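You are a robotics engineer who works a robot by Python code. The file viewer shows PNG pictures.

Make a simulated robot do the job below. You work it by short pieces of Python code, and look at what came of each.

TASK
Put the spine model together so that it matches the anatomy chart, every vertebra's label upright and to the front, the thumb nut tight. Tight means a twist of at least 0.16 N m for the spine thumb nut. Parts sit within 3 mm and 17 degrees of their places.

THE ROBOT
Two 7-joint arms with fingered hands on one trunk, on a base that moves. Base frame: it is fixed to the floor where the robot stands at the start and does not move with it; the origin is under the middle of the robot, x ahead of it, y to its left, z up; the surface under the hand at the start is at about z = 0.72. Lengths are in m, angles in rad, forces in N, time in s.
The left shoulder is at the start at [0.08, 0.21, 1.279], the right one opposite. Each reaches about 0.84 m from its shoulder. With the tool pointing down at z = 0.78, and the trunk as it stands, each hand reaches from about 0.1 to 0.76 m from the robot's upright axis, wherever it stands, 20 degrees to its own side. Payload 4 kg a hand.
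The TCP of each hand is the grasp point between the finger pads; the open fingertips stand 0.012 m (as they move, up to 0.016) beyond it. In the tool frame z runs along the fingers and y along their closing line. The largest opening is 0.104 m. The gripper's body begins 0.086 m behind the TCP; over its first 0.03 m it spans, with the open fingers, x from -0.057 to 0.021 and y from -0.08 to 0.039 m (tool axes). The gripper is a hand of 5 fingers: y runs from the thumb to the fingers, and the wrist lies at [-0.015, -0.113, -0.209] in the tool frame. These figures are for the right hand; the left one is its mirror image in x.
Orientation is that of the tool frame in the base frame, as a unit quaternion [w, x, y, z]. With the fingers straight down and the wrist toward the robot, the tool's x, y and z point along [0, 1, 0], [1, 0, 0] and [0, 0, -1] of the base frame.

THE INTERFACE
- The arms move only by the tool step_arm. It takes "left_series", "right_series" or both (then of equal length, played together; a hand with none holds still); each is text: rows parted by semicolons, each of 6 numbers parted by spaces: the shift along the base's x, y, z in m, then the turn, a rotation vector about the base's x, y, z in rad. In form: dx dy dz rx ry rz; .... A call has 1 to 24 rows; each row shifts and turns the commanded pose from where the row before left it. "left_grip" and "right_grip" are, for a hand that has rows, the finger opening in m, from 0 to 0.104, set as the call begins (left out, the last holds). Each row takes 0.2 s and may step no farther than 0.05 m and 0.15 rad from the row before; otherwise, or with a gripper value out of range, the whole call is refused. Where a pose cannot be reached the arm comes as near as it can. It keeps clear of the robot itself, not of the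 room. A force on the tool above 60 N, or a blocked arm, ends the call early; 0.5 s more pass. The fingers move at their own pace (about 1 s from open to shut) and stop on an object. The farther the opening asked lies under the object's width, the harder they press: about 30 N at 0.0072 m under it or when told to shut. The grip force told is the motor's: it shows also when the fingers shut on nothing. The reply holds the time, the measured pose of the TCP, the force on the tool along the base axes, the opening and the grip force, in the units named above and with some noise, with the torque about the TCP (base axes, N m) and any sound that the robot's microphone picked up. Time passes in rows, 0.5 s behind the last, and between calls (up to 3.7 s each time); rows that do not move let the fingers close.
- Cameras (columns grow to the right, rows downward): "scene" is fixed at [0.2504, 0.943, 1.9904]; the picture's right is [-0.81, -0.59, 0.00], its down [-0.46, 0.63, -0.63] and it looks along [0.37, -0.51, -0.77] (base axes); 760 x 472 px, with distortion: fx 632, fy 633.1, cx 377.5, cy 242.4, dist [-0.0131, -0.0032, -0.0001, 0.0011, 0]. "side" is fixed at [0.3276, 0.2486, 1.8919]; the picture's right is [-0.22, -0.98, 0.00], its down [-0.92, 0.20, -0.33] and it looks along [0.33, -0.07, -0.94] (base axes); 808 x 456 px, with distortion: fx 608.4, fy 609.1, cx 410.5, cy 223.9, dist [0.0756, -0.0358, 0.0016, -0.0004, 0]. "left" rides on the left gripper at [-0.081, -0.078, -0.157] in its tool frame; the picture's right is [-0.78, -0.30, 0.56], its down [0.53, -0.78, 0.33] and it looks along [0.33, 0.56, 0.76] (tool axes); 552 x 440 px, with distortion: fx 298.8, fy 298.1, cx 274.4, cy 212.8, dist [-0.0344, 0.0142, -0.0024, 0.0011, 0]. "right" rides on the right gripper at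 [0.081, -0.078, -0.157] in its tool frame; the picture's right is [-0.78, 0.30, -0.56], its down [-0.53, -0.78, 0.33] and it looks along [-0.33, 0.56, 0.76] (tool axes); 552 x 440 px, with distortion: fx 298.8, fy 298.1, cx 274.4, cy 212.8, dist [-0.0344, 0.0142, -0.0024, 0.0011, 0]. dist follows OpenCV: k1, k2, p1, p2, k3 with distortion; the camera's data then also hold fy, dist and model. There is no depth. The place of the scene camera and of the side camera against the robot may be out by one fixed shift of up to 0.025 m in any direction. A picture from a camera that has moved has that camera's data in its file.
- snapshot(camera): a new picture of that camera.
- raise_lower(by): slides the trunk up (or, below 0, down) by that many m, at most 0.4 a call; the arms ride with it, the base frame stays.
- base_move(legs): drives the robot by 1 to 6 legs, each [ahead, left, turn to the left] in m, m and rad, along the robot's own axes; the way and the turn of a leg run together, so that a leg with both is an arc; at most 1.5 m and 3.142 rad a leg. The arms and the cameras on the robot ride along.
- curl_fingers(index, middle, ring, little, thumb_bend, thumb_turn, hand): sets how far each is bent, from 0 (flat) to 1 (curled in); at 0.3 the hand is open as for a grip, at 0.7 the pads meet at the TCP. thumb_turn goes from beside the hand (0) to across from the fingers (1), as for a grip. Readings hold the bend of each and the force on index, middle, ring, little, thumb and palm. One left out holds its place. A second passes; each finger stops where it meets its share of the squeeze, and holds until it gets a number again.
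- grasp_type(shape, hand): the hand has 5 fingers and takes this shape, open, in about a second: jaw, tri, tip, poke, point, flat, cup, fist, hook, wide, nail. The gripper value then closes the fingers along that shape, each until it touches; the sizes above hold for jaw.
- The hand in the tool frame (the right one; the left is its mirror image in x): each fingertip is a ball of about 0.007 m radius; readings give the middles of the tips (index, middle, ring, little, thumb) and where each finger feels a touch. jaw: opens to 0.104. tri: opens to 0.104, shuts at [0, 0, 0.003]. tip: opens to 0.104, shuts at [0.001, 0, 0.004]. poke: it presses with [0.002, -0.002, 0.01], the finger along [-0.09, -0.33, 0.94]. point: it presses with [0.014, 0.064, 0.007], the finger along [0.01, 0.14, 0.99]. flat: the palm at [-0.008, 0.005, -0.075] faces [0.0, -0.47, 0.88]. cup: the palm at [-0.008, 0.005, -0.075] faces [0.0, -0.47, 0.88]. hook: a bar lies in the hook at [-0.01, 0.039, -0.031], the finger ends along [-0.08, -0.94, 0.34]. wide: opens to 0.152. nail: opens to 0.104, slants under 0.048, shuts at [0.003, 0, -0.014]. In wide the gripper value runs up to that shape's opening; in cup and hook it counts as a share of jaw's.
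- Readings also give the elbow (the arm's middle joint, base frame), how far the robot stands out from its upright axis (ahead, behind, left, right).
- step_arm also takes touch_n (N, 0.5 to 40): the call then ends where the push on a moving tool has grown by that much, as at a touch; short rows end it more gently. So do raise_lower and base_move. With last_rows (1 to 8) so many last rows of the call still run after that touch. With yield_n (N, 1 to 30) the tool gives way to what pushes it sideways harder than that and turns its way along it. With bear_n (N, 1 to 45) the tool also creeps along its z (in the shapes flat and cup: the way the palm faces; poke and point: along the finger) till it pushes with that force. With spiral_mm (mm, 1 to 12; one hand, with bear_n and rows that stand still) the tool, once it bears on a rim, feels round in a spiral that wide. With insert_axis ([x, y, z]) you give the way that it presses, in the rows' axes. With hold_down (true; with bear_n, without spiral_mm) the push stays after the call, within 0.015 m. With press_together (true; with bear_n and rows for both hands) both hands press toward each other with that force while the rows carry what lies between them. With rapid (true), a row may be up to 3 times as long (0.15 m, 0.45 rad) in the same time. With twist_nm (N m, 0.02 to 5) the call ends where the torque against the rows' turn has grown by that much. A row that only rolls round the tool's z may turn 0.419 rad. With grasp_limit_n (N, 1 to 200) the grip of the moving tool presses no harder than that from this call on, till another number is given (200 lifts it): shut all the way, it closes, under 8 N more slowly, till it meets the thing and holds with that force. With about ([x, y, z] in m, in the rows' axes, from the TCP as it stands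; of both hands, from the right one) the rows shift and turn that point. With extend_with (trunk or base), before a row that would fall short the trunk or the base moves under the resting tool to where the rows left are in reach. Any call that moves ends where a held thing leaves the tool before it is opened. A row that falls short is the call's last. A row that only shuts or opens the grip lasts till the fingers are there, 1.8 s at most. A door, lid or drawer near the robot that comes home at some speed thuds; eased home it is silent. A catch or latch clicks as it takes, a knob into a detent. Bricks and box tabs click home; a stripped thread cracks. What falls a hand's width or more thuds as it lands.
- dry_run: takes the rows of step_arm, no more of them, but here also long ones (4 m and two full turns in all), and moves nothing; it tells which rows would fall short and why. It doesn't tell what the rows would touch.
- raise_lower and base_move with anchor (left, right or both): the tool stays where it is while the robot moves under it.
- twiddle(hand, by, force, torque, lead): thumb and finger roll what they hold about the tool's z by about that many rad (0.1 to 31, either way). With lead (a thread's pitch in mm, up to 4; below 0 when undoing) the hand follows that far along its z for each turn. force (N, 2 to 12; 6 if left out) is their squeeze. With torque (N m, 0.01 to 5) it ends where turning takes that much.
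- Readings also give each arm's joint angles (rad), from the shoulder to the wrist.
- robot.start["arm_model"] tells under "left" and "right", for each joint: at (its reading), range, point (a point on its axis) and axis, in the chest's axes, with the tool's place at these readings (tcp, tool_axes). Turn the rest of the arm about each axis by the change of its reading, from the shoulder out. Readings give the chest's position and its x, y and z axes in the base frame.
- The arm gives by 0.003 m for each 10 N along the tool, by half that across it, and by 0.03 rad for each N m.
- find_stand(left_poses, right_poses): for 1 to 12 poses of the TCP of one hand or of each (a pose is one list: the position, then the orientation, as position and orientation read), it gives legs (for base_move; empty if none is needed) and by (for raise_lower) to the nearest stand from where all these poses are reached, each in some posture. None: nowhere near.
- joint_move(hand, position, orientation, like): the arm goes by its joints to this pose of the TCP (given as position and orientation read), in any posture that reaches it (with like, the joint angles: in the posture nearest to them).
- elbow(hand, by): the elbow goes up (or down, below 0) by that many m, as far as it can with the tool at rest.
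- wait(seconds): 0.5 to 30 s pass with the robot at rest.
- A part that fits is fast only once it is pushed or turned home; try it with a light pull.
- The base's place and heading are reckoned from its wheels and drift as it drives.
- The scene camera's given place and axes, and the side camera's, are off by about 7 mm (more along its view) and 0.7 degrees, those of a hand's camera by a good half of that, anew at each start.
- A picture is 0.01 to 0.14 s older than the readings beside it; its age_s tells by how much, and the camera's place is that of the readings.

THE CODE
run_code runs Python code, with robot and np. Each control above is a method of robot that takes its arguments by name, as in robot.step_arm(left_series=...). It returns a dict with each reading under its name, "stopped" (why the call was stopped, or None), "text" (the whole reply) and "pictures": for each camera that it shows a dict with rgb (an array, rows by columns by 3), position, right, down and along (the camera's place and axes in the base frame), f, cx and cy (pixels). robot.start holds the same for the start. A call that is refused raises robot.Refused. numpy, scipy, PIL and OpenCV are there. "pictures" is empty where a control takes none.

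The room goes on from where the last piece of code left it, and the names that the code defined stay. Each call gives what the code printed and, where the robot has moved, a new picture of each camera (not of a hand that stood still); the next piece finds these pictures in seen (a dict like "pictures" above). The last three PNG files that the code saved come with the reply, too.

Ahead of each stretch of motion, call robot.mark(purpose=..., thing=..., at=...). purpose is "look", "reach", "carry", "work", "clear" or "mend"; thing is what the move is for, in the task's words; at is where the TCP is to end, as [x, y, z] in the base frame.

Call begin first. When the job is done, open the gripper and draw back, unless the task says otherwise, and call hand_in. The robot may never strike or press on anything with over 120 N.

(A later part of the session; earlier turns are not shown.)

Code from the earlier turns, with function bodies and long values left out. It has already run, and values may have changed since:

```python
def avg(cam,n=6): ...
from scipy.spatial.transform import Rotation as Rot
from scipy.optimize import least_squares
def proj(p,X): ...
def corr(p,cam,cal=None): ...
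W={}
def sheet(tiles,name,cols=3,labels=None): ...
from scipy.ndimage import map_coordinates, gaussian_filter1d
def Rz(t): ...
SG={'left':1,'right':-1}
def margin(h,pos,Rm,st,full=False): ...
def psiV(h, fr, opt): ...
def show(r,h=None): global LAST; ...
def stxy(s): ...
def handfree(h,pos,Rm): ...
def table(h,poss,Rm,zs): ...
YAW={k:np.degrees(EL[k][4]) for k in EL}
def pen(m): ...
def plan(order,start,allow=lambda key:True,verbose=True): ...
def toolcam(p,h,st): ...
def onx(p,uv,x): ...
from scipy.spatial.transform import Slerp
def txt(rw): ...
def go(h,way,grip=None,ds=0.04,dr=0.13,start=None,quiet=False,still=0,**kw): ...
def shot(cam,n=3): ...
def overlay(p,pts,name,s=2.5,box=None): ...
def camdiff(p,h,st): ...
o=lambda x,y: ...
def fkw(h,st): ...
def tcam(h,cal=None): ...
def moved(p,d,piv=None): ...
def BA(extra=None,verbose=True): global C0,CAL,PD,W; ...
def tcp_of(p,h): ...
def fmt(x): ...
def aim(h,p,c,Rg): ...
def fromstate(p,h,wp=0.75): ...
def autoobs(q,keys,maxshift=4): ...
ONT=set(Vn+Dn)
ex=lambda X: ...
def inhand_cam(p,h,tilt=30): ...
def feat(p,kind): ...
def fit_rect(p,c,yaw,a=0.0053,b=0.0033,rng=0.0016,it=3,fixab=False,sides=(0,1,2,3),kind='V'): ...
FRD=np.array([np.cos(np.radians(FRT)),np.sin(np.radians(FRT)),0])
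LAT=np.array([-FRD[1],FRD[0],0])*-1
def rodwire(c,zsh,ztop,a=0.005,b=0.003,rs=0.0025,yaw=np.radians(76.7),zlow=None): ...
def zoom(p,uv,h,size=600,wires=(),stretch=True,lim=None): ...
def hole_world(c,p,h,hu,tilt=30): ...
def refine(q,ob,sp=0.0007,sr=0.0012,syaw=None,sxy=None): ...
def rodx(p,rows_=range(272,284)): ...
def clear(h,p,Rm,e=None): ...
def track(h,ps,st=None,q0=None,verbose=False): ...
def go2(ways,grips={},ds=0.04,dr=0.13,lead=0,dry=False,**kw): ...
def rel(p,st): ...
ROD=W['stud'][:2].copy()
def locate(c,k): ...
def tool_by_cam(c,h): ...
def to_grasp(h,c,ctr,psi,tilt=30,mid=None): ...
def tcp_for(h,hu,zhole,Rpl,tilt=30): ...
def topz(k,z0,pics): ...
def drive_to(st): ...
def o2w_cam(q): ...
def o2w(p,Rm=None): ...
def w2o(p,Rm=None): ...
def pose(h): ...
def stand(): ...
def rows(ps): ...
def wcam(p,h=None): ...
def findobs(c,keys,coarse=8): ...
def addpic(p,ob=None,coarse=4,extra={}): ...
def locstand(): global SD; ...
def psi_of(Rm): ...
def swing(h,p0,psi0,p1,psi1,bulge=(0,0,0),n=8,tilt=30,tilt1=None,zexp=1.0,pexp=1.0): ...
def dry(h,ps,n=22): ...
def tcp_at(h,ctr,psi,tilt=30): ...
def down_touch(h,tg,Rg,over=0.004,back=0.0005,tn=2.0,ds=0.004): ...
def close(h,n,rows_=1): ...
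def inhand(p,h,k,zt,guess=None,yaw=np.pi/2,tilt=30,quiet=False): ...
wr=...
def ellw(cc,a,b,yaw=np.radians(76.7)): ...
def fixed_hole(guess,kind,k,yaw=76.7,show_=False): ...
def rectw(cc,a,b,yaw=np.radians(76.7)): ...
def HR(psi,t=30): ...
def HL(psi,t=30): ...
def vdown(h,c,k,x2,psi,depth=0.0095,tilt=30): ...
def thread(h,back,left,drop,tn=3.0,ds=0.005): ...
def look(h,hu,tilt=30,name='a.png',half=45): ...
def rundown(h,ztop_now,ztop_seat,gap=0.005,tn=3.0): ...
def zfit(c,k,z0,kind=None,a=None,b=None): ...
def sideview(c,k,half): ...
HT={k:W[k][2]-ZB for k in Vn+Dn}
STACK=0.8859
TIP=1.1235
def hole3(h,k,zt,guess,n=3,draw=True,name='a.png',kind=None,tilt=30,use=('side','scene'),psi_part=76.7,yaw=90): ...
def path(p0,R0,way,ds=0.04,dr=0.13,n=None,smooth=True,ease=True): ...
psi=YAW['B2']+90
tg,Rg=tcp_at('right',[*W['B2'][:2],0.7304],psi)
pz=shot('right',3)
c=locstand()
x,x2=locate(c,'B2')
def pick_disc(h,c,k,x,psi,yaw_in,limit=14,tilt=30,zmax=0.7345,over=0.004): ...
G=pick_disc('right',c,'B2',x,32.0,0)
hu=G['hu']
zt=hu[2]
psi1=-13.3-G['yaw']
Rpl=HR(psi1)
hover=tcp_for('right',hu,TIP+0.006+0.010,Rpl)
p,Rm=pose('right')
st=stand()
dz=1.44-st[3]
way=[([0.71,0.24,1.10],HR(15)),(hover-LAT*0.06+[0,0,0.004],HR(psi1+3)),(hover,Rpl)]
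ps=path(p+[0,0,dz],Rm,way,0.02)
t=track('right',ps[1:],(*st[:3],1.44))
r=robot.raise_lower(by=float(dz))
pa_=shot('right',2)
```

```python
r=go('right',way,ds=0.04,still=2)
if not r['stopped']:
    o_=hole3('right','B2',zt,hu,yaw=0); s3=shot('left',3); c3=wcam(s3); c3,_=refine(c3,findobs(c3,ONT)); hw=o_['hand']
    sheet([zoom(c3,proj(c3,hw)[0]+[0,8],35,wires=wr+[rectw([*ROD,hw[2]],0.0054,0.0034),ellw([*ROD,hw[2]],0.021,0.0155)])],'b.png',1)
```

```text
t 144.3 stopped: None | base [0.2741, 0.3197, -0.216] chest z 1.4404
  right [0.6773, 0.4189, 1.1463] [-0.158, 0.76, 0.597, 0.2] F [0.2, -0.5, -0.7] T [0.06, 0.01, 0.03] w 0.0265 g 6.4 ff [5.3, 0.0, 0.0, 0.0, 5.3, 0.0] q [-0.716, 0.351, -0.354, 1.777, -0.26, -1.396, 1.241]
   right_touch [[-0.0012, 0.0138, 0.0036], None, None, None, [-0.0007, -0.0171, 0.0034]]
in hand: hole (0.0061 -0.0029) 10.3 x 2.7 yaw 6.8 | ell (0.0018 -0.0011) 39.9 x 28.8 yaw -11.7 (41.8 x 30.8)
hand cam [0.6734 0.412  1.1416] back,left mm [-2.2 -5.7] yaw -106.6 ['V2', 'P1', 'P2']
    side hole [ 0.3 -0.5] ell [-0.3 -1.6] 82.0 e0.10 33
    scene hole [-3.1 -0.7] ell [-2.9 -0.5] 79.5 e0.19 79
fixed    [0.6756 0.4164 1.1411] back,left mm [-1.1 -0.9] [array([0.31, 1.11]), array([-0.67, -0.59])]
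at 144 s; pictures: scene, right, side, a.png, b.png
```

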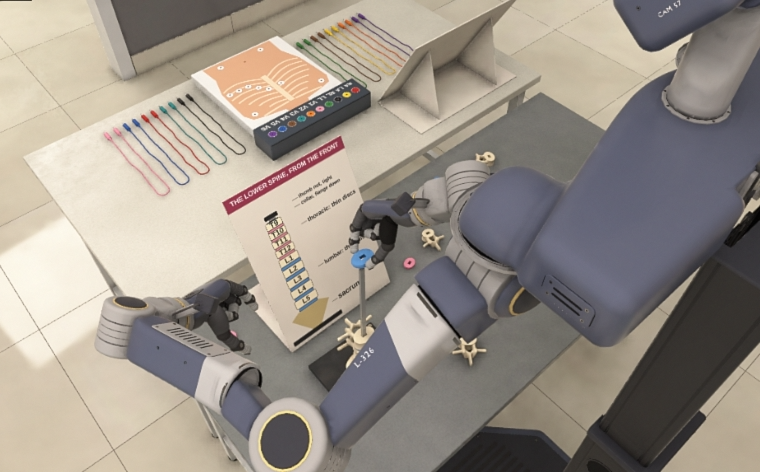

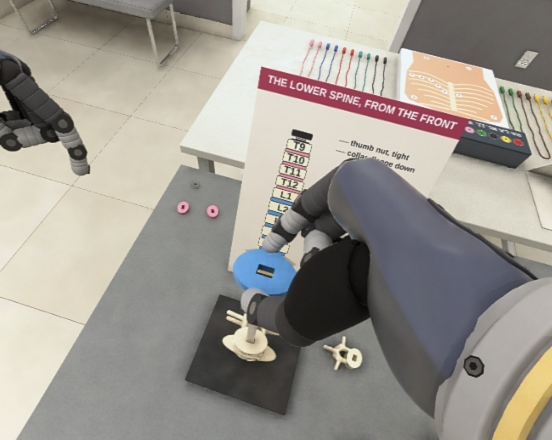

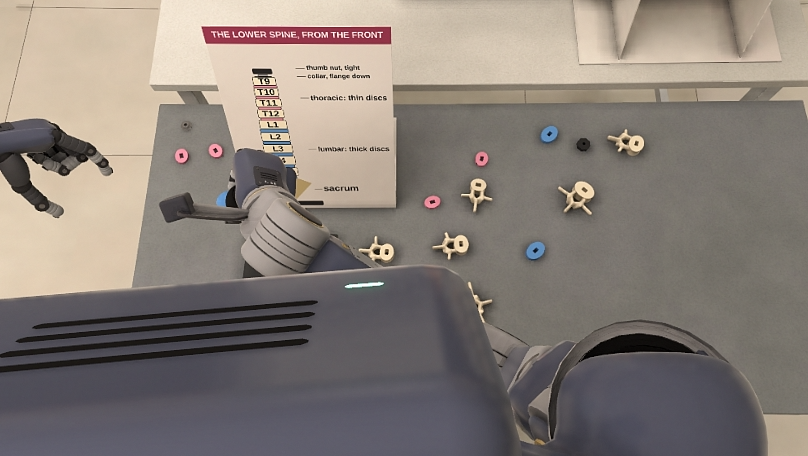

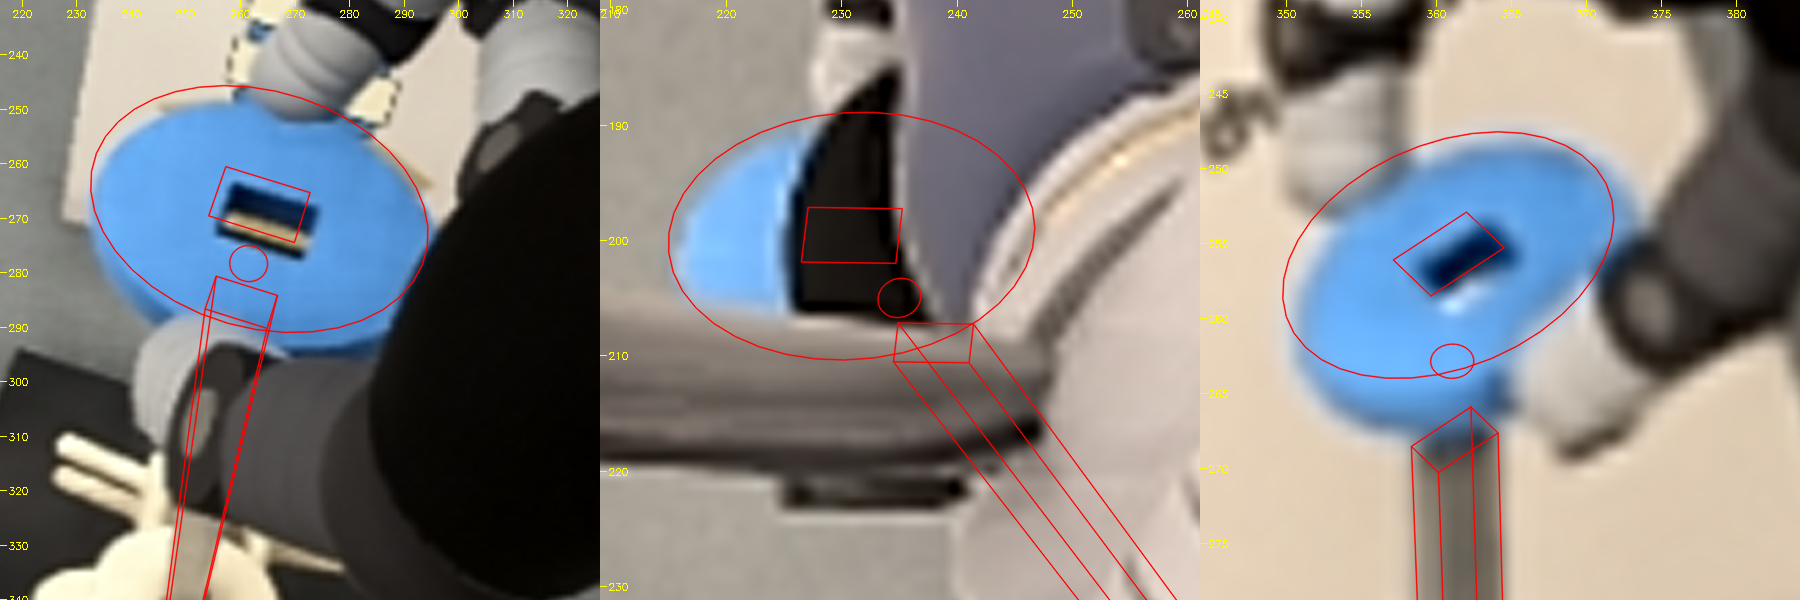

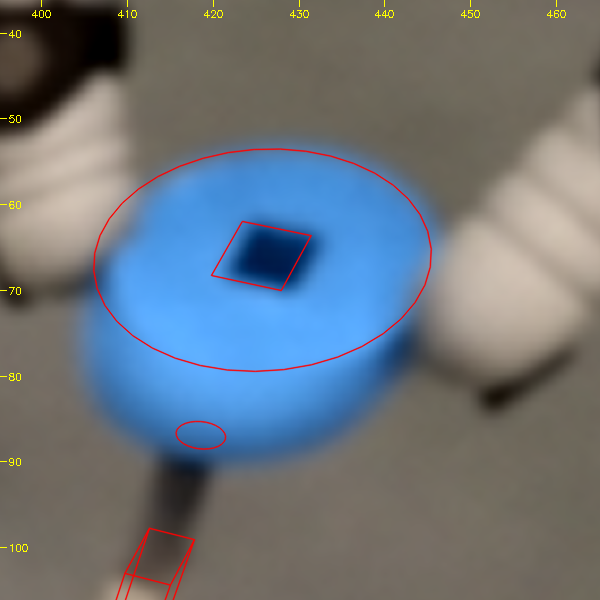

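```python
_feat=feat
def feat(p,kind):
    if isinstance(kind,str): return _feat(p,kind)
    im=p.get('f32',p['rgb']).astype(np.float32); return -np.minimum(np.linalg.norm(im-kind,axis=2),110)
def topcol(c,ctr,yaw):
    pts=np.array(ctr)+np.array([[0.0085*np.cos(a),0.0065*np.sin(a),0] for a in np.arange(16)*np.pi/8])@Rz(yaw).T; uv=proj(c,pts); im=c.get('f32',c['rgb'])
    return np.median([im[int(round(v)),int(round(u))] for u,v in uv],0).astype(np.float32)
def holefit(c,ctr,yaw,hs=(0.0054,0.0034),search=0.004):
    "match the rectangular hole in the plane z=ctr[2]; returns x,y,a,b,yaw and a score"
    col=topcol(c,ctr,yaw); F=feat(c,col); Rm=Rz(yaw)
    ins=np.array([[i*hs[0],j*hs[1],0] for i in np.linspace(-.85,.85,9) for j in np.linspace(-.8,.8,5)])@Rm.T
    ring=np.array([[i*(hs[0]+.0016),j*(hs[1]+.0016),0] for i in np.linspace(-1,1,9) for j in(-1,1)]+[[i*(hs[0]+.0016),j*(hs[1]+.0016),0] for i in(-1,1) for j in np.linspace(-.6,.6,4)])@Rm.T
    g=np.arange(-search,search+1e-6,0.0003); D=np.array([[a,b,0] for a in g for b in g])
    def val(pts): uv=proj(c,(np.array(ctr)+D[:,None]+pts).reshape(-1,3)); return map_coordinates(F,[uv[:,1],uv[:,0]],order=1,mode='nearest').reshape(len(D),-1).mean(1)
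    sc_=val(ring)-val(ins); c0=np.array(ctr)+D[sc_.argmax()]
    x,e=fit_rect(c,c0,yaw,*hs,kind=topcol(c,c0,yaw),rng=0.0013,it=2)
    if np.linalg.norm(x[:2]-c0[:2])>0.001 or abs(x[2]-hs[0])>0.0011 or abs(x[3]-hs[1])>0.0011: x=np.array([c0[0],c0[1],hs[0],hs[1],yaw]); e=9
    return x,sc_.max(),e
B_=np.array([-FRD[:2],LAT[:2]])
def hole4(h,k,hu,yaw,tilt=30,others=('side','scene'),n=3,name='a.png',psi_part=76.7):
    p_=shot(h,n); c=wcam(p_); ob=findobs(c,ONT,3)
    if ob: c,d=refine(c,ob)
    q,Ru=inhand_cam(p_,h,tilt); x,s_,e=holefit(q,hu,np.radians(yaw)); hu2=np.r_[x[:2],hu[2]]; hw,Rw=hole_world(c,p_,h,hu2,tilt)
    yw=(psi_of(Rw)+np.degrees(x[4])-90-psi_part+90)%180-90
    print('in hand',fmt(x),'e%.2f'%e,'| by hand cam: back,left',(B_@(hw[:2]-ROD)*1000).round(1),'z %.4f yaw off %.1f'%(hw[2],yw),list(ob))
    w2=wr+[rectw([*ROD,hw[2]],0.0054,0.0034)]; tiles=[zoom(c,proj(c,hw)[0]+[0,12],50,wires=w2)]; obs=[]
    for cam in others:
        if cam in('side','scene'): c_=corr(avg(cam,n),cam)
        else:
            c_=wcam(shot(cam,n)); c_,_=refine(c_,findobs(c_,ONT,3))
        uv=proj(c_,hw)[0]
        if not(15<uv[0]<c_['rgb'].shape[1]-15 and 15<uv[1]<c_['rgb'].shape[0]-15): continue
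        y,s_,e=holefit(c_,hw,np.radians(psi_part),search=0.003); print('   ',cam,(B_@(y[:2]-ROD)*1000).round(1),'score %.0f e%.2f'%(s_,e))
        if s_>30: obs.append((c_,proj(c_,[y[0],y[1],hw[2]])[0]))
        tiles.append(zoom(c_,uv+[0,4],{'side':26,'scene':20}.get(cam,32),wires=w2+[rectw([y[0],y[1],hw[2]],0.0003,0.0003)]))
    s=least_squares(lambda X:np.concatenate([(proj(c,X)[0]-proj(c,hw)[0])/0.8,[(X[2]-hw[2])/0.0015]]+[(proj(c_,X)[0]-uv)/(0.35 if c_['f']>400 else 0.7) for c_,uv in obs]),hw,x_scale=1e-3,loss='soft_l1')
    off=B_@(s.x[:2]-ROD)*1000; print('ALL back,left',off.round(1),'z %.4f'%s.x[2]); sheet(tiles,name,len(tiles))
    return dict(X=s.x,off=off,hu=hu2,yaw=yw,hand=hw,yaw_in=np.degrees(x[4]))
o_=hole4('right','B2',hu,0,others=('scene','left'))
```

```text
in hand (-0.0003 -0.0016) 11.5 x 7.5 yaw 0.4 e0.05 | by hand cam: back,left [-1.8 -1.5] z 1.1416 yaw off -0.4 ['V2', 'P1', 'P2']
    scene [-2.3 -0.9] score 79 e0.05
    left [-1.2 -0.3] score 87 e0.08
ALL back,left [-1.4 -1.5] z 1.1408
at 144 s; pictures: a.png
```

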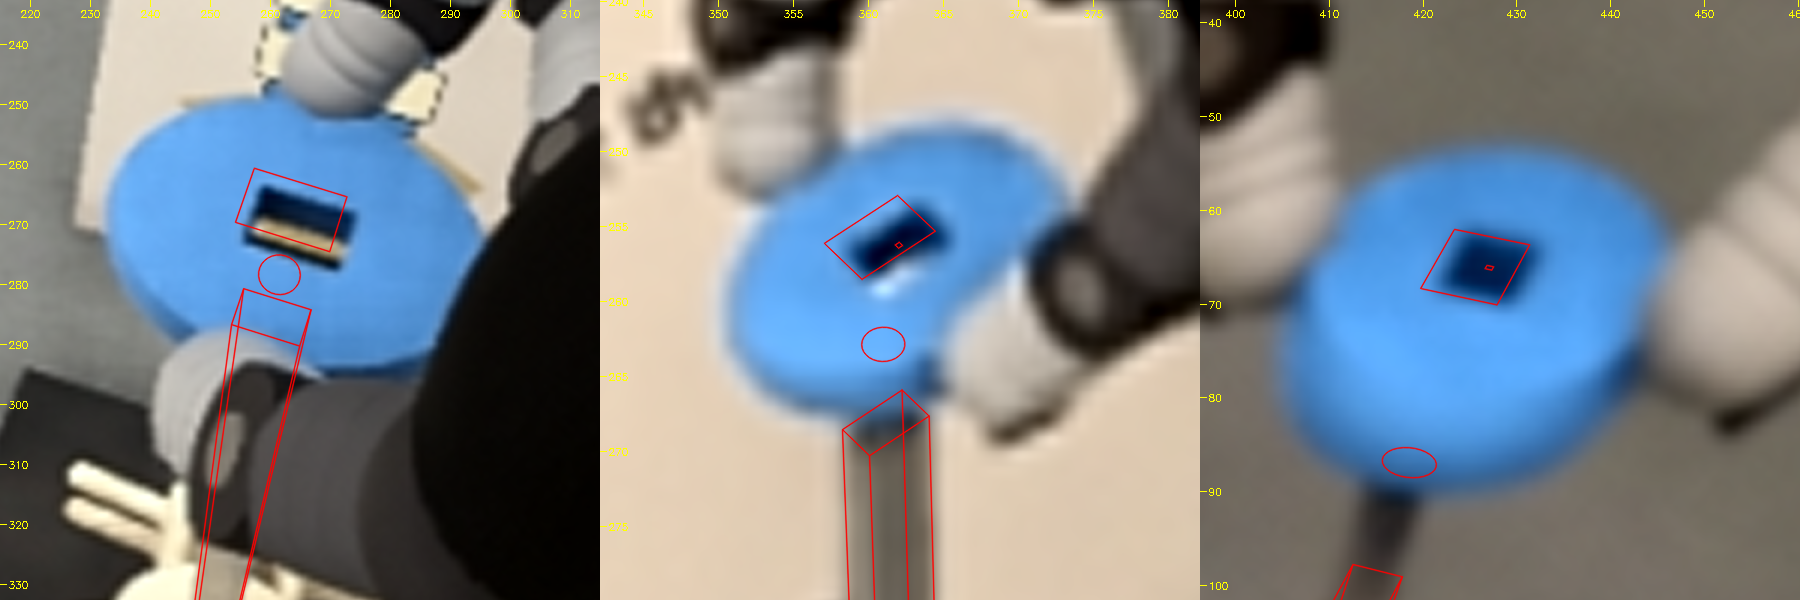

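```python
hu=o_['hu']; r=thread('right',-o_['off'][0],-o_['off'][1],0.046,ds=0.004); hw=look('right',hu,half=35)
```

```text
t 147.2 stopped: None | base [0.2741, 0.3197, -0.216] chest z 1.4401
  right [0.6806, 0.417, 1.098] [-0.159, 0.76, 0.598, 0.2] F [-0.6, 2.0, 1.6] T [0.02, 0.01, 0.0] w 0.0263 g 8.6 ff [5.0, 0.0, 0.1, 0.1, 6.3, 0.1] q [-0.702, 0.267, -0.358, 1.696, -0.288, -1.237, 1.271]
   right_touch [[-0.0008, 0.0134, 0.0041], None, None, None, [-0.0006, -0.0173, 0.0032]]
went down 0.04829999999999979 side [ 3.6 -1.1]
hole top [0.6774 0.4148 1.0937] back,left mm [ 1.1 -2.1]
at 147 s; pictures: scene, right, side, a.png
```

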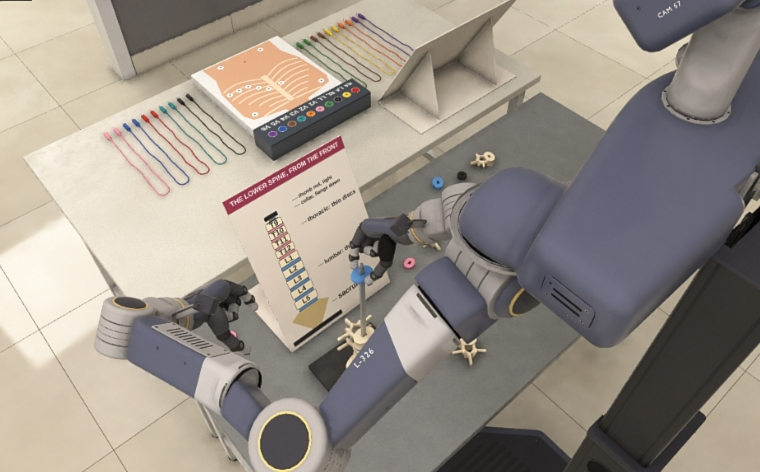

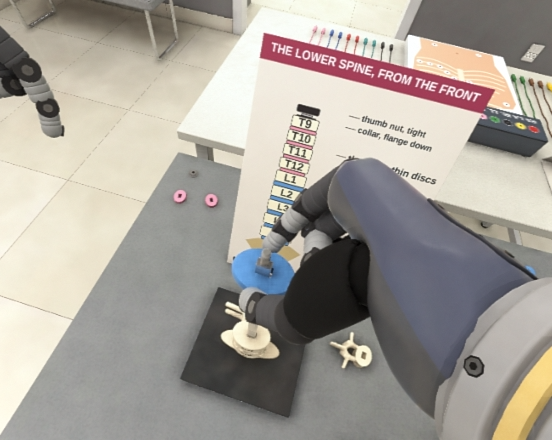

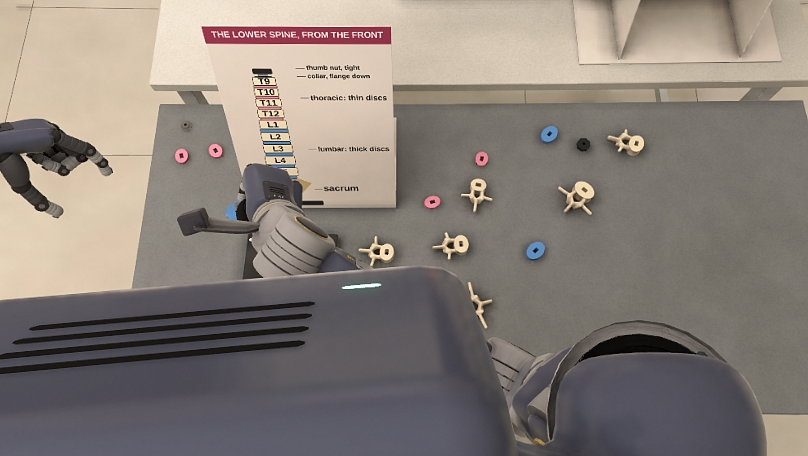

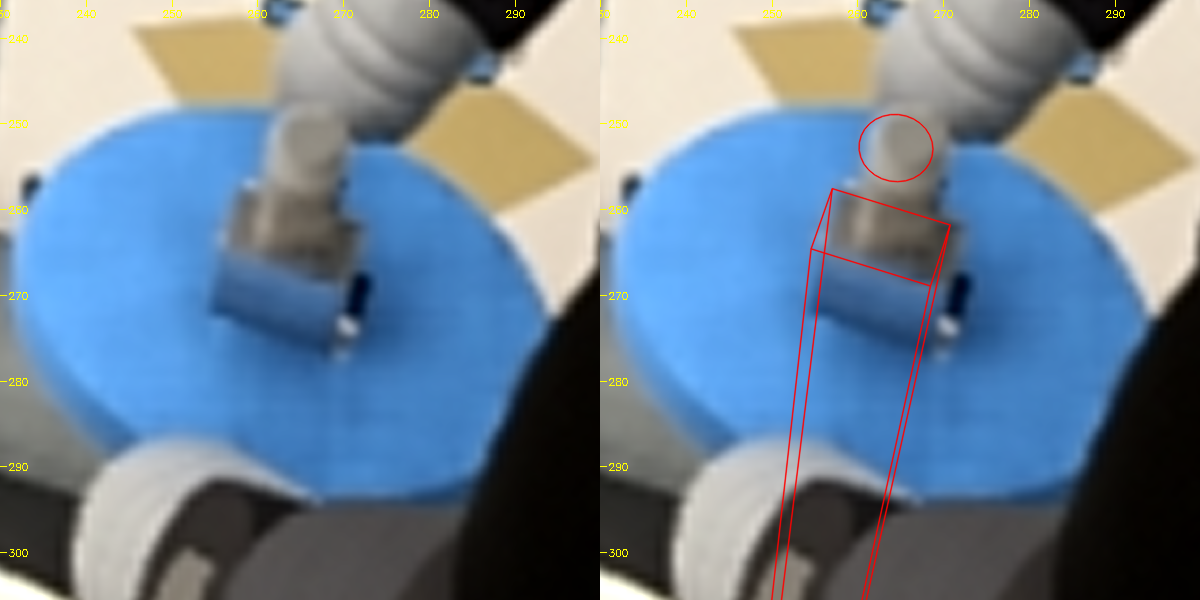

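```python
def nudge(h,back,left,up=0):
    p,Rm=pose(h); d=-FRD*back/1000+LAT*left/1000+[0,0,up/1000]; return go(h,[(p+d,Rm)],ds=0.01)
r=nudge('right',-0.6,1.4,-3)
r=rundown('right',hw[2]-0.003,STACK+0.0103)
```

```text
t 147.9 stopped: None | base [0.2741, 0.3197, -0.216] chest z 1.4407
  right [0.6792, 0.4183, 1.0963] [-0.158, 0.76, 0.597, 0.2] F [-0.1, 0.2, -0.4] T [-0.04, 0.02, 0.0] w 0.0261 g 6.2 ff [5.5, 0.0, 0.0, 0.1, 5.8, 0.0] q [-0.705, 0.267, -0.36, 1.686, -0.293, -1.23, 1.278]
   right_touch [[-0.0003, 0.0148, 0.0036], None, None, None, [-0.0005, -0.0178, 0.0039]]
clearance at the seat [0.0142 0.1597 0.1711] other arm [0.1867 0.1747 0.1961] chest then 1.2462156600089713
t 150.8 stopped: None | base [0.2741, 0.3197, -0.216] chest z 1.2523
  right [0.6803, 0.4188, 0.9071] [-0.159, 0.76, 0.598, 0.2] F [-0.9, -0.4, -0.8] T [0.02, 0.0, 0.01] w 0.0264 g 6.5 ff [5.2, 0.0, 0.0, 0.0, 5.4, 0.0] q [-0.712, 0.267, -0.349, 1.682, -0.295, -1.225, 1.276]
   right_touch [[0.0, 0.0141, 0.0039], None, None, None, [0.0002, -0.0173, 0.0045]]
t 152.1 stopped: the force on the tool changed by as much as was asked; the commanded pose is now the measured one | base [0.2741, 0.3197, -0.216] chest z 1.2444
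  right [0.6792, 0.4188, 0.9007] [-0.159, 0.76, 0.598, 0.2] F [-2.3, -0.1, 0.7] T [0.01, 0.05, -0.02] w 0.0274 g 7.4 ff [5.9, 0.0, 0.1, 0.0, 7.3, 0.0] q [-0.712, 0.271, -0.349, 1.684, -0.291, -1.23, 1.274]
   right_touch [[0.0004, 0.0146, 0.0036], None, None, None, [-0.0006, -0.0175, 0.0032]]
top of part at 0.8950843399910289 expected 0.8962
at 152 s; pictures: scene, right, left, side
```

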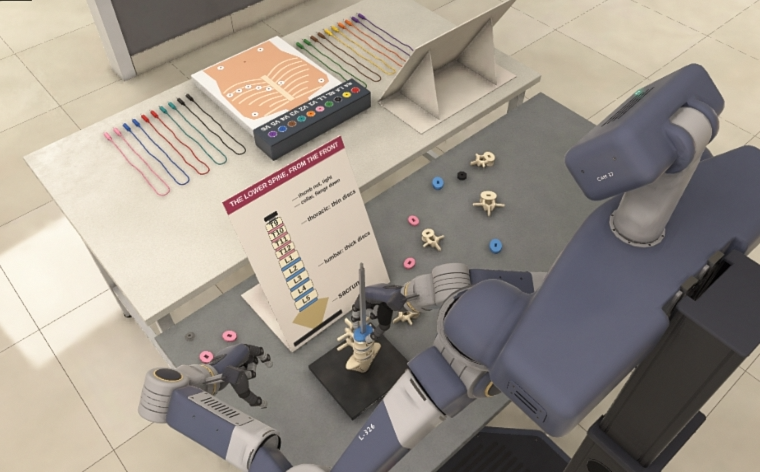

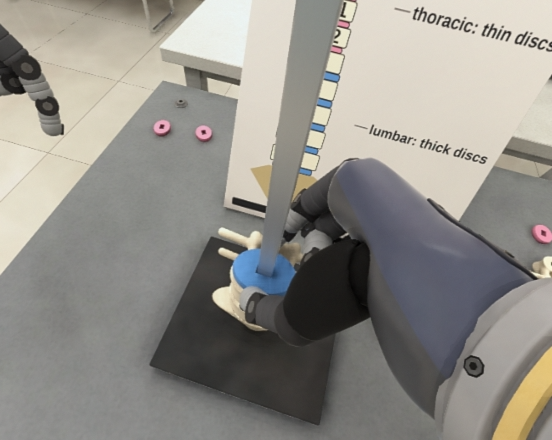

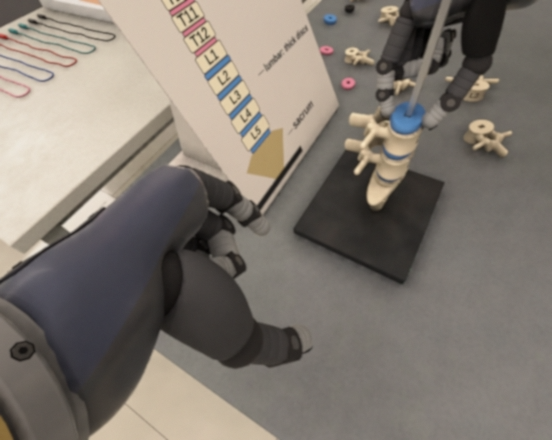

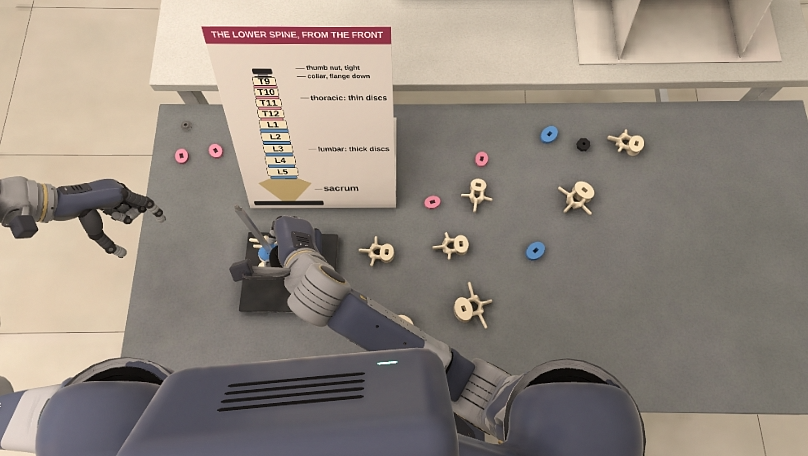

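```python
STACK+=0.0103
p,Rm=pose('right'); e=p-LAT*0.04+[0,0,0.018]
tg,Rg=tcp_at('right',W['V8']-[0,0,0.0095],7)
way=[(e-LAT*0.07,Rm),([0.58,0.17,0.85],HR(0)),(tg+[0,0,0.07],Rg),(tg+[0,0,0.034],Rg)]
ps=path(p,Rm,[(e,Rm)]+way+[(tg,Rg)],0.03); t=track('right',ps[1:]); d=dry('right',ps); print(t,d)
if d.startswith('every'):
    robot.mark(purpose='clear',thing='thick blue disc',at=list(e))
    r=go2({'right':[(p+[0,0,0.012],Rm),(e,Rm)]},{'right':0.043},ds=0.02,lead=2)
    if not r['stopped']:
        robot.mark(purpose='reach',thing='vertebra L3',at=list(tg))
        r=go('right',way,grip=0.068,ds=0.045)
        pa_=shot('right',3); addpic(pa_); c=locstand(); x,x2=locate(c,'V8'); s3=shot('left',3)
        sheet([zoom(pa_,(265,280),80),zoom(s3,(395,150),55)],'a.png',2)
```

```text
('margin 0.47 jump 0.59', array([-0.38, -0.38,  0.57,  1.62,  1.05, -1.08, -0.72]), 'rod,chart,table', array([0.021, 0.161, 0.014])) every row is in reach
t 154.7 stopped: None | base [0.2741, 0.3197, -0.216] chest z 1.2443
  left [0.752, 0.6245, 0.9169] [0.078, 0.92, 0.293, -0.249] F [-0.4, -1.0, -0.8] T [-0.03, 0.0, 0.0] w 0.0665 g 0.0 ff [0.0, 0.1, 0.0, 0.0, 0.0, 0.1] q [1.41, 1.155, -1.485, 1.075, 1.969, -1.545, -0.948]
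  right [0.6718, 0.3803, 0.9183] [-0.158, 0.76, 0.597, 0.2] F [0.2, 0.3, 0.3] T [0.0, 0.01, -0.02] w 0.0423 g 0.0 ff [0.0, 0.1, 0.0, 0.1, 0.1, 0.1] q [-0.649, 0.192, -0.318, 1.838, -0.251, -1.276, 1.159]
t 157.2 stopped: None | base [0.2741, 0.3197, -0.216] chest z 1.2434
  right [0.5431, 0.0977, 0.7711] [-0.195, 0.639, 0.723, 0.173] F [-0.2, -0.2, 0.2] T [0.0, -0.02, 0.03] w 0.0695 g 0.1 ff [0.0, 0.0, 0.1, 0.0, 0.1, 0.1] q [-0.288, -0.389, 0.552, 1.744, 1.016, -1.187, -0.656]
drift [-0.0006 -0.0024 -0.0055] last pic [-0.0002 -0.0004 -0.0001 -0.0004  0.0003 -0.0013] ['V2', 'P3', 'V8', 'P4', 'V4', 'V9'] rms 0.50
V8 hole (0.5390 0.0986) 11.3 x 7.6 yaw 5.9 | ell (0.5387 0.0984) 45.2 x 33.3 yaw 5.6 map [0.5391 0.0987 0.7429]
at 157 s; pictures: scene, right, side, a.png
```

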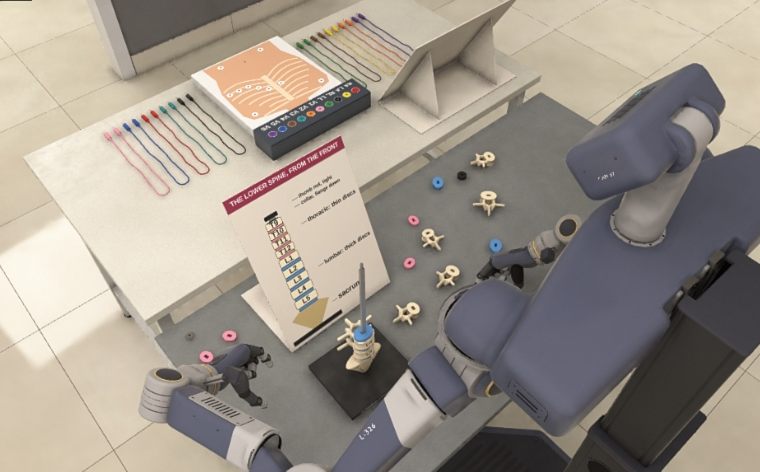

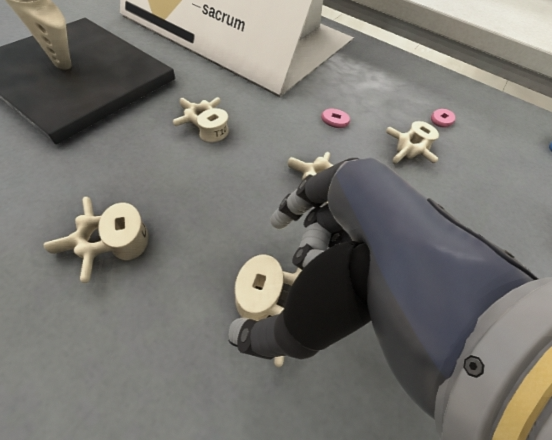

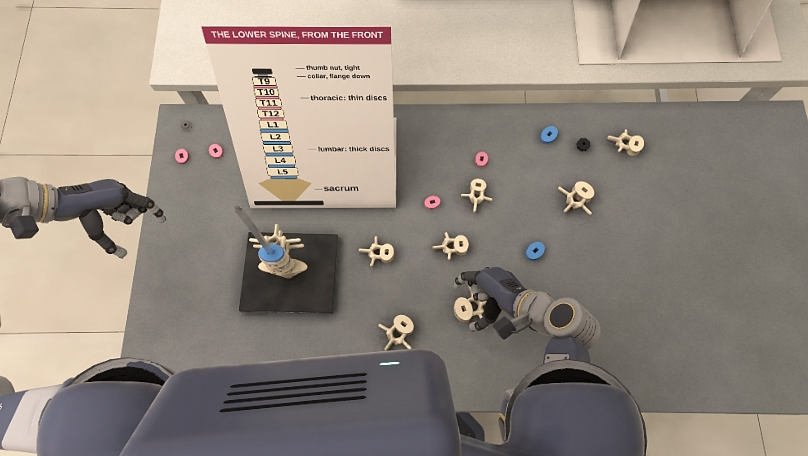

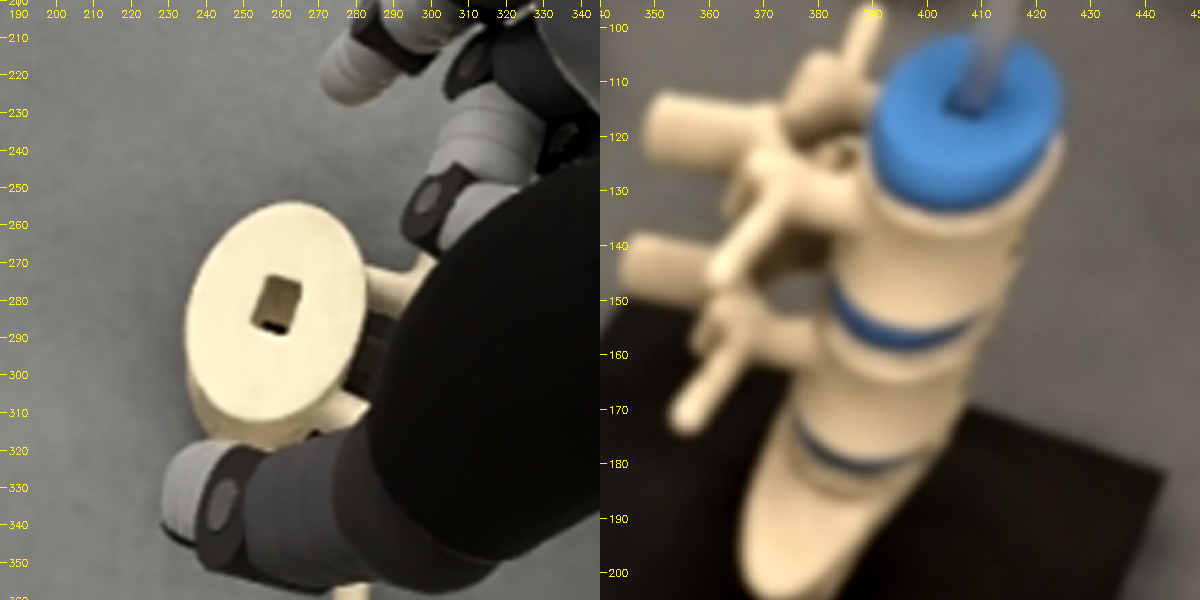

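```python
def pick_vert(h,c,k,x,x2,psi,depth=0.0100,limit=18):
    r,pa_,xx=vdown(h,c,k,(x+x2)/2,psi,depth)
    if r['stopped'] or abs(xx[0]-0.002*SG[h])>0.0018:
        print('NOT CLOSED'); sheet([zoom(pa_,(270,275),70)],'a.png',1); return None
    r=close(h,limit,4); zt=W[k][2]-r[h+'_position'][2]; pb_=shot(h,2); x,x2=inhand(pb_,h,k,zt); print('zt',zt,r[h+'_fingertips'][0],r[h+'_fingertips'][4])
    sheet([zoom(pa_,(270,275),70),zoom(pb_,(270,275),70)],'a.png',2)
    return dict(hu=np.array([(x[0]+x2[0])/2,(x[1]+x2[1])/2,zt]),yaw=np.degrees(x[4]+x2[4])/2,pic=pb_)
G=pick_vert('right',c,'V8',x,x2,5.8)
```

```text
t 159.0 stopped: None | base [0.2741, 0.3197, -0.216] chest z 1.245
  right [0.5452, 0.1002, 0.7372] [-0.196, 0.642, 0.72, 0.173] F [-0.4, -0.4, -0.6] T [-0.01, 0.02, 0.02] w 0.0695 g 0.1 ff [0.1, 0.1, 0.0, 0.0, 0.0, 0.1] q [-0.316, -0.38, 0.539, 1.627, 1.045, -1.094, -0.724]
target [0.5421 0.098  0.7364] at [0.5428 0.0985 0.7372]
in hand: hole (-0.0015 -0.0028) 11.5 x 7.7 yaw 90.0 | ell (-0.0013 -0.0031) 45.2 x 33.2 yaw 89.1 (45.7 x 33.7)
t 161.3 stopped: None | base [0.2741, 0.3197, -0.216] chest z 1.245
  right [0.545, 0.1002, 0.7372] [-0.196, 0.643, 0.72, 0.172] F [0.2, -0.3, 0.5] T [-0.04, 0.05, 0.0] w 0.0379 g 18.4 ff [17.4, 0.0, 0.0, 0.1, 17.1, 0.1] q [-0.316, -0.38, 0.539, 1.627, 1.044, -1.094, -0.724]
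   right_touch [[-0.0021, 0.0214, 0.0028], None, None, None, [-0.0012, -0.0248, 0.0018]]
in hand: hole (0.0006 -0.0007) 11.6 x 7.8 yaw 88.8 | ell (0.0007 -0.0009) 45.1 x 33.3 yaw 87.3 (45.7 x 33.7)
zt 0.005733576116814909 [-0.0007, 0.0244, 0.0037] [0.0003, -0.0294, 0.0036]
at 161 s; pictures: scene, right, side, a.png
```

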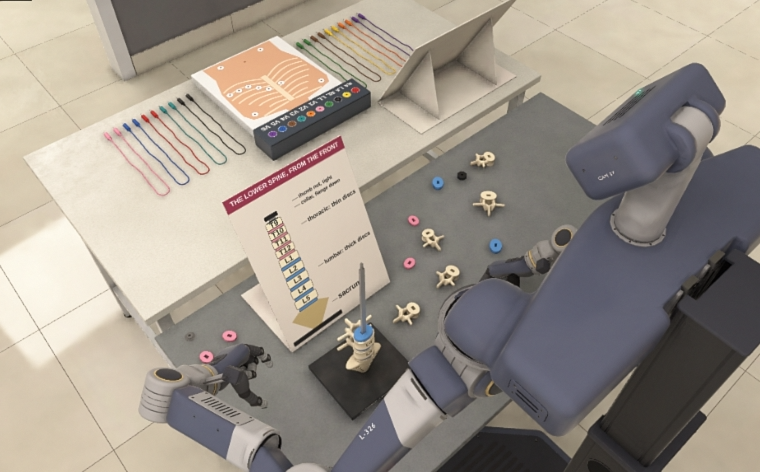

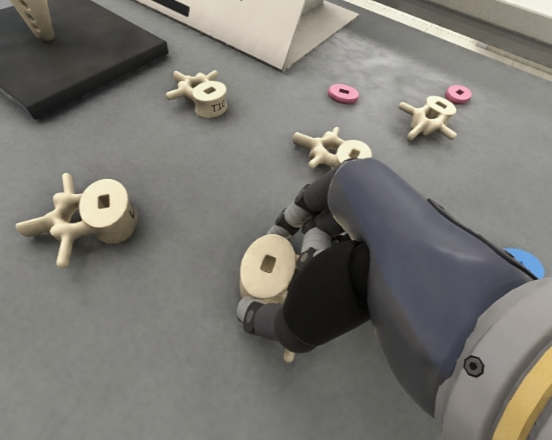

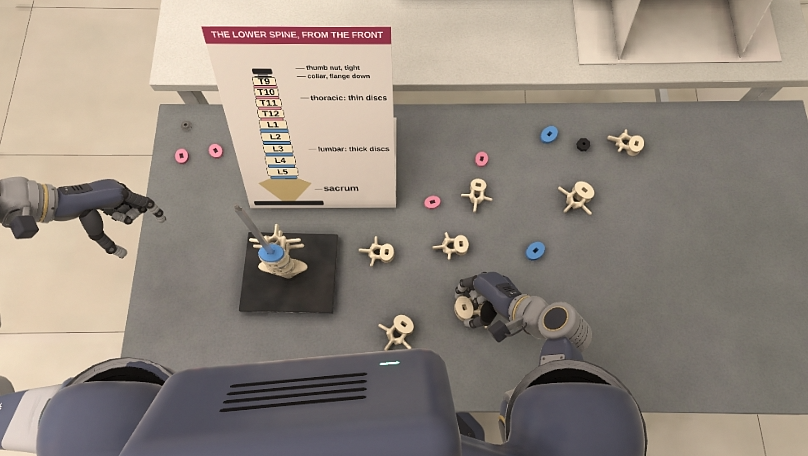

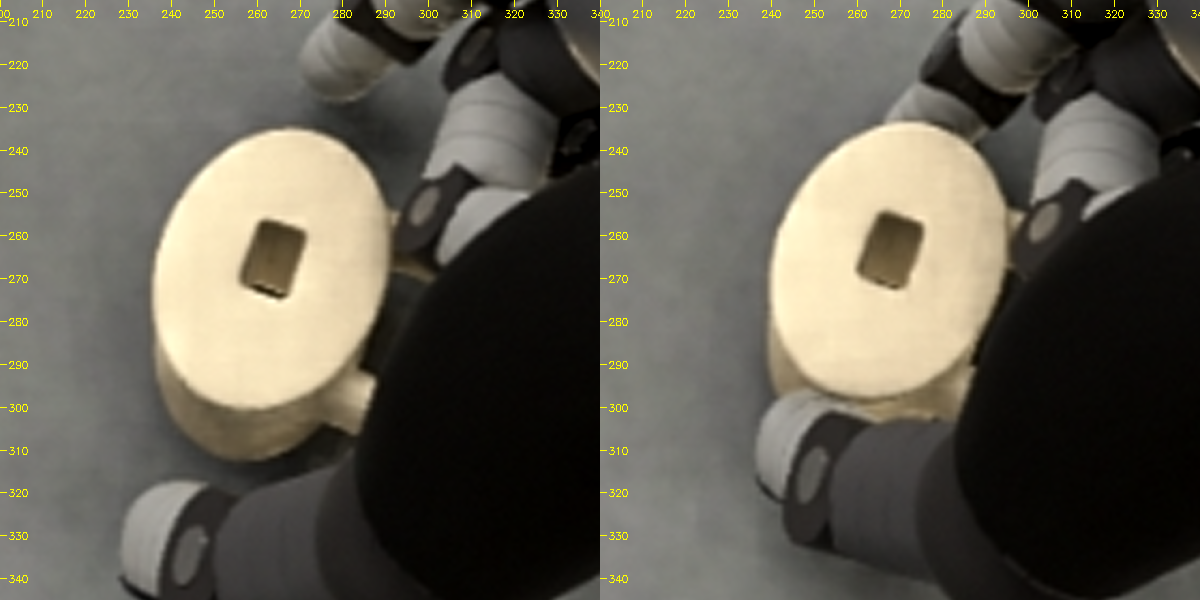

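```python
hu=G['hu']; zt=hu[2]
pa_=shot('right',2); inhand(pa_,'right','V8',zt)
psi1=76.7+(90-G['yaw']); Rpl=HR(psi1); hover=tcp_for('right',hu,TIP+0.007+HT['V8'],Rpl)
p,Rm=pose('right'); st=stand(); dz=1.44-st[3]
way=[([0.66,0.13,1.03],HR(18)),([0.72,0.25,1.14],HR(52)),(hover-LAT*0.06-FRD*0.012+[0,0,0.005],HR(psi1-5)),(hover,Rpl)]
ps=path(p+[0,0,dz],Rm,way,0.04); t=track('right',ps[1:],(*st[:3],1.44),verbose=True); print(t); print(dry('right',[(q_-[0,0,dz],R_) for q_,R_ in ps]))
```

```text
in hand: hole (0.0006 -0.0007) 11.6 x 7.8 yaw 88.6 | ell (0.0007 -0.0009) 45.1 x 33.3 yaw 87.3 (45.7 x 33.7)
[0.551 0.101 0.939] [-0.33 -0.35  0.54  1.63  1.01 -1.12 -0.69] [0.18 0.09 1.16] [0.312 0.255 0.217]
[0.569 0.106 0.955] [-0.38 -0.29  0.58  1.65  0.96 -1.17 -0.64] [0.2  0.09 1.16] [0.302 0.243 0.232]
[0.598 0.113 0.978] [-0.36 -0.17  0.57  1.66  0.87 -1.29 -0.59] [0.24 0.1  1.15] [0.288 0.224 0.256]
[0.626 0.121 1.002] [-0.82 -0.06  1.01  1.65  0.82 -1.37 -0.54] [0.27 0.1  1.14] [0.276 0.206 0.279]
[0.651 0.132 1.025] [-0.77  0.13  1.03  1.63  0.68 -1.52 -0.58] [0.32 0.13 1.14] [0.263 0.191 0.303]
[0.669 0.15  1.048] [-0.7   0.28  0.97  1.59  0.57 -1.65 -0.64] [0.36 0.15 1.15] [0.242 0.184 0.325]
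[0.682 0.174 1.07 ] [-0.65  0.4   0.89  1.55  0.51 -1.75 -0.66] [0.39 0.15 1.16] [0.216 0.184 0.348]
[0.694 0.199 1.093] [-0.58  0.48  0.73  1.49  0.51 -1.81 -0.66] [0.42 0.15 1.17] [0.189 0.178 0.371]
[0.707 0.223 1.116] [-0.54  0.58  0.62  1.4   0.5  -1.87 -0.66] [0.44 0.16 1.18] [0.165 0.178 0.393]
[0.713 0.25  1.134] [-0.54  0.67  0.55  1.32  0.5  -1.9  -0.67] [0.47 0.16 1.19] [0.14  0.183 0.412]
[0.706 0.281 1.144] [-0.59  0.72  0.52  1.27  0.5  -1.93 -0.69] [0.47 0.17 1.2 ] [0.107 0.199 0.422]
[0.692 0.315 1.149] [-0.66  0.75  0.51  1.23  0.5  -1.95 -0.71] [0.47 0.19 1.21] [0.071 0.219 0.427]
[0.68  0.35  1.152] [-0.72  0.8   0.48  1.16  0.5  -1.95 -0.74] [0.48 0.2  1.22] [0.04  0.236 0.43 ]
[0.676 0.386 1.152] [-0.77  0.85  0.46  1.07  0.49 -1.91 -0.75] [0.48 0.22 1.23] [0.028 0.241 0.43 ]
[0.676 0.409 1.15 ] [-0.8   0.88  0.45  0.99  0.48 -1.86 -0.76] [0.48 0.22 1.24] [0.034 0.241 0.428]
[0.676 0.418 1.15 ] [-0.8   0.9   0.44  0.95  0.48 -1.85 -0.76] [0.49 0.23 1.24] [0.038 0.24  0.427]
('margin 0.06 jump 0.46', array([-0.8 ,  0.9 ,  0.44,  0.95,  0.48, -1.85, -0.76]), 'rod,chart,table', array([0.028, 0.178, 0.217]))
every row is in reach
at 161 s; pictures: scene, side
```

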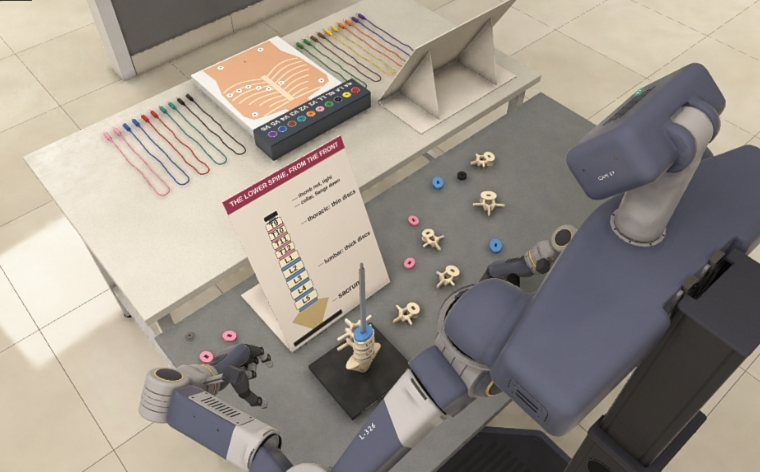

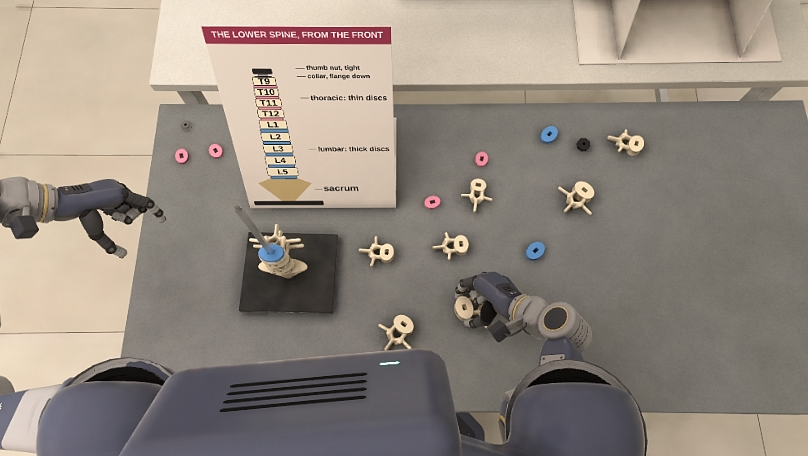

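```python
ONT.discard('V8')
robot.mark(purpose='carry',thing='vertebra L3',at=[hover[0],hover[1],0.915])
r=robot.raise_lower(by=0.03); show(r,'right'); pa_=shot('right',2); x,x2=inhand(pa_,'right','V8',zt,guess=hu[:2].tolist()); print(r['right_fingertips'][0],r['right_fingertips'][4])
sheet([zoom(G['pic'],(270,275),60),zoom(pa_,(270,275),60)],'a.png',2)
```

```text
t 162.4 stopped: None | base [0.2741, 0.3197, -0.216] chest z 1.2734
  right [0.5454, 0.0988, 0.7672] [-0.196, 0.643, 0.72, 0.172] F [-0.7, 0.4, -0.1] T [0.01, 0.0, -0.02] w 0.0366 g 17.1 ff [16.6, 0.0, 0.0, 0.0, 16.3, 0.1] q [-0.319, -0.382, 0.541, 1.63, 1.044, -1.096, -0.721]
   right_touch [[-0.0018, 0.021, 0.0026], None, None, None, [-0.0021, -0.0236, 0.0021]]
in hand: hole (0.0010 -0.0011) 11.5 x 7.7 yaw 88.6 | ell (0.0010 -0.0014) 45.1 x 33.1 yaw 88.7 (45.7 x 33.7)
[-0.0007, 0.0244, 0.0037] [-0.0005, -0.0287, 0.0033]
at 162 s; pictures: scene, right, left, side, a.png
```

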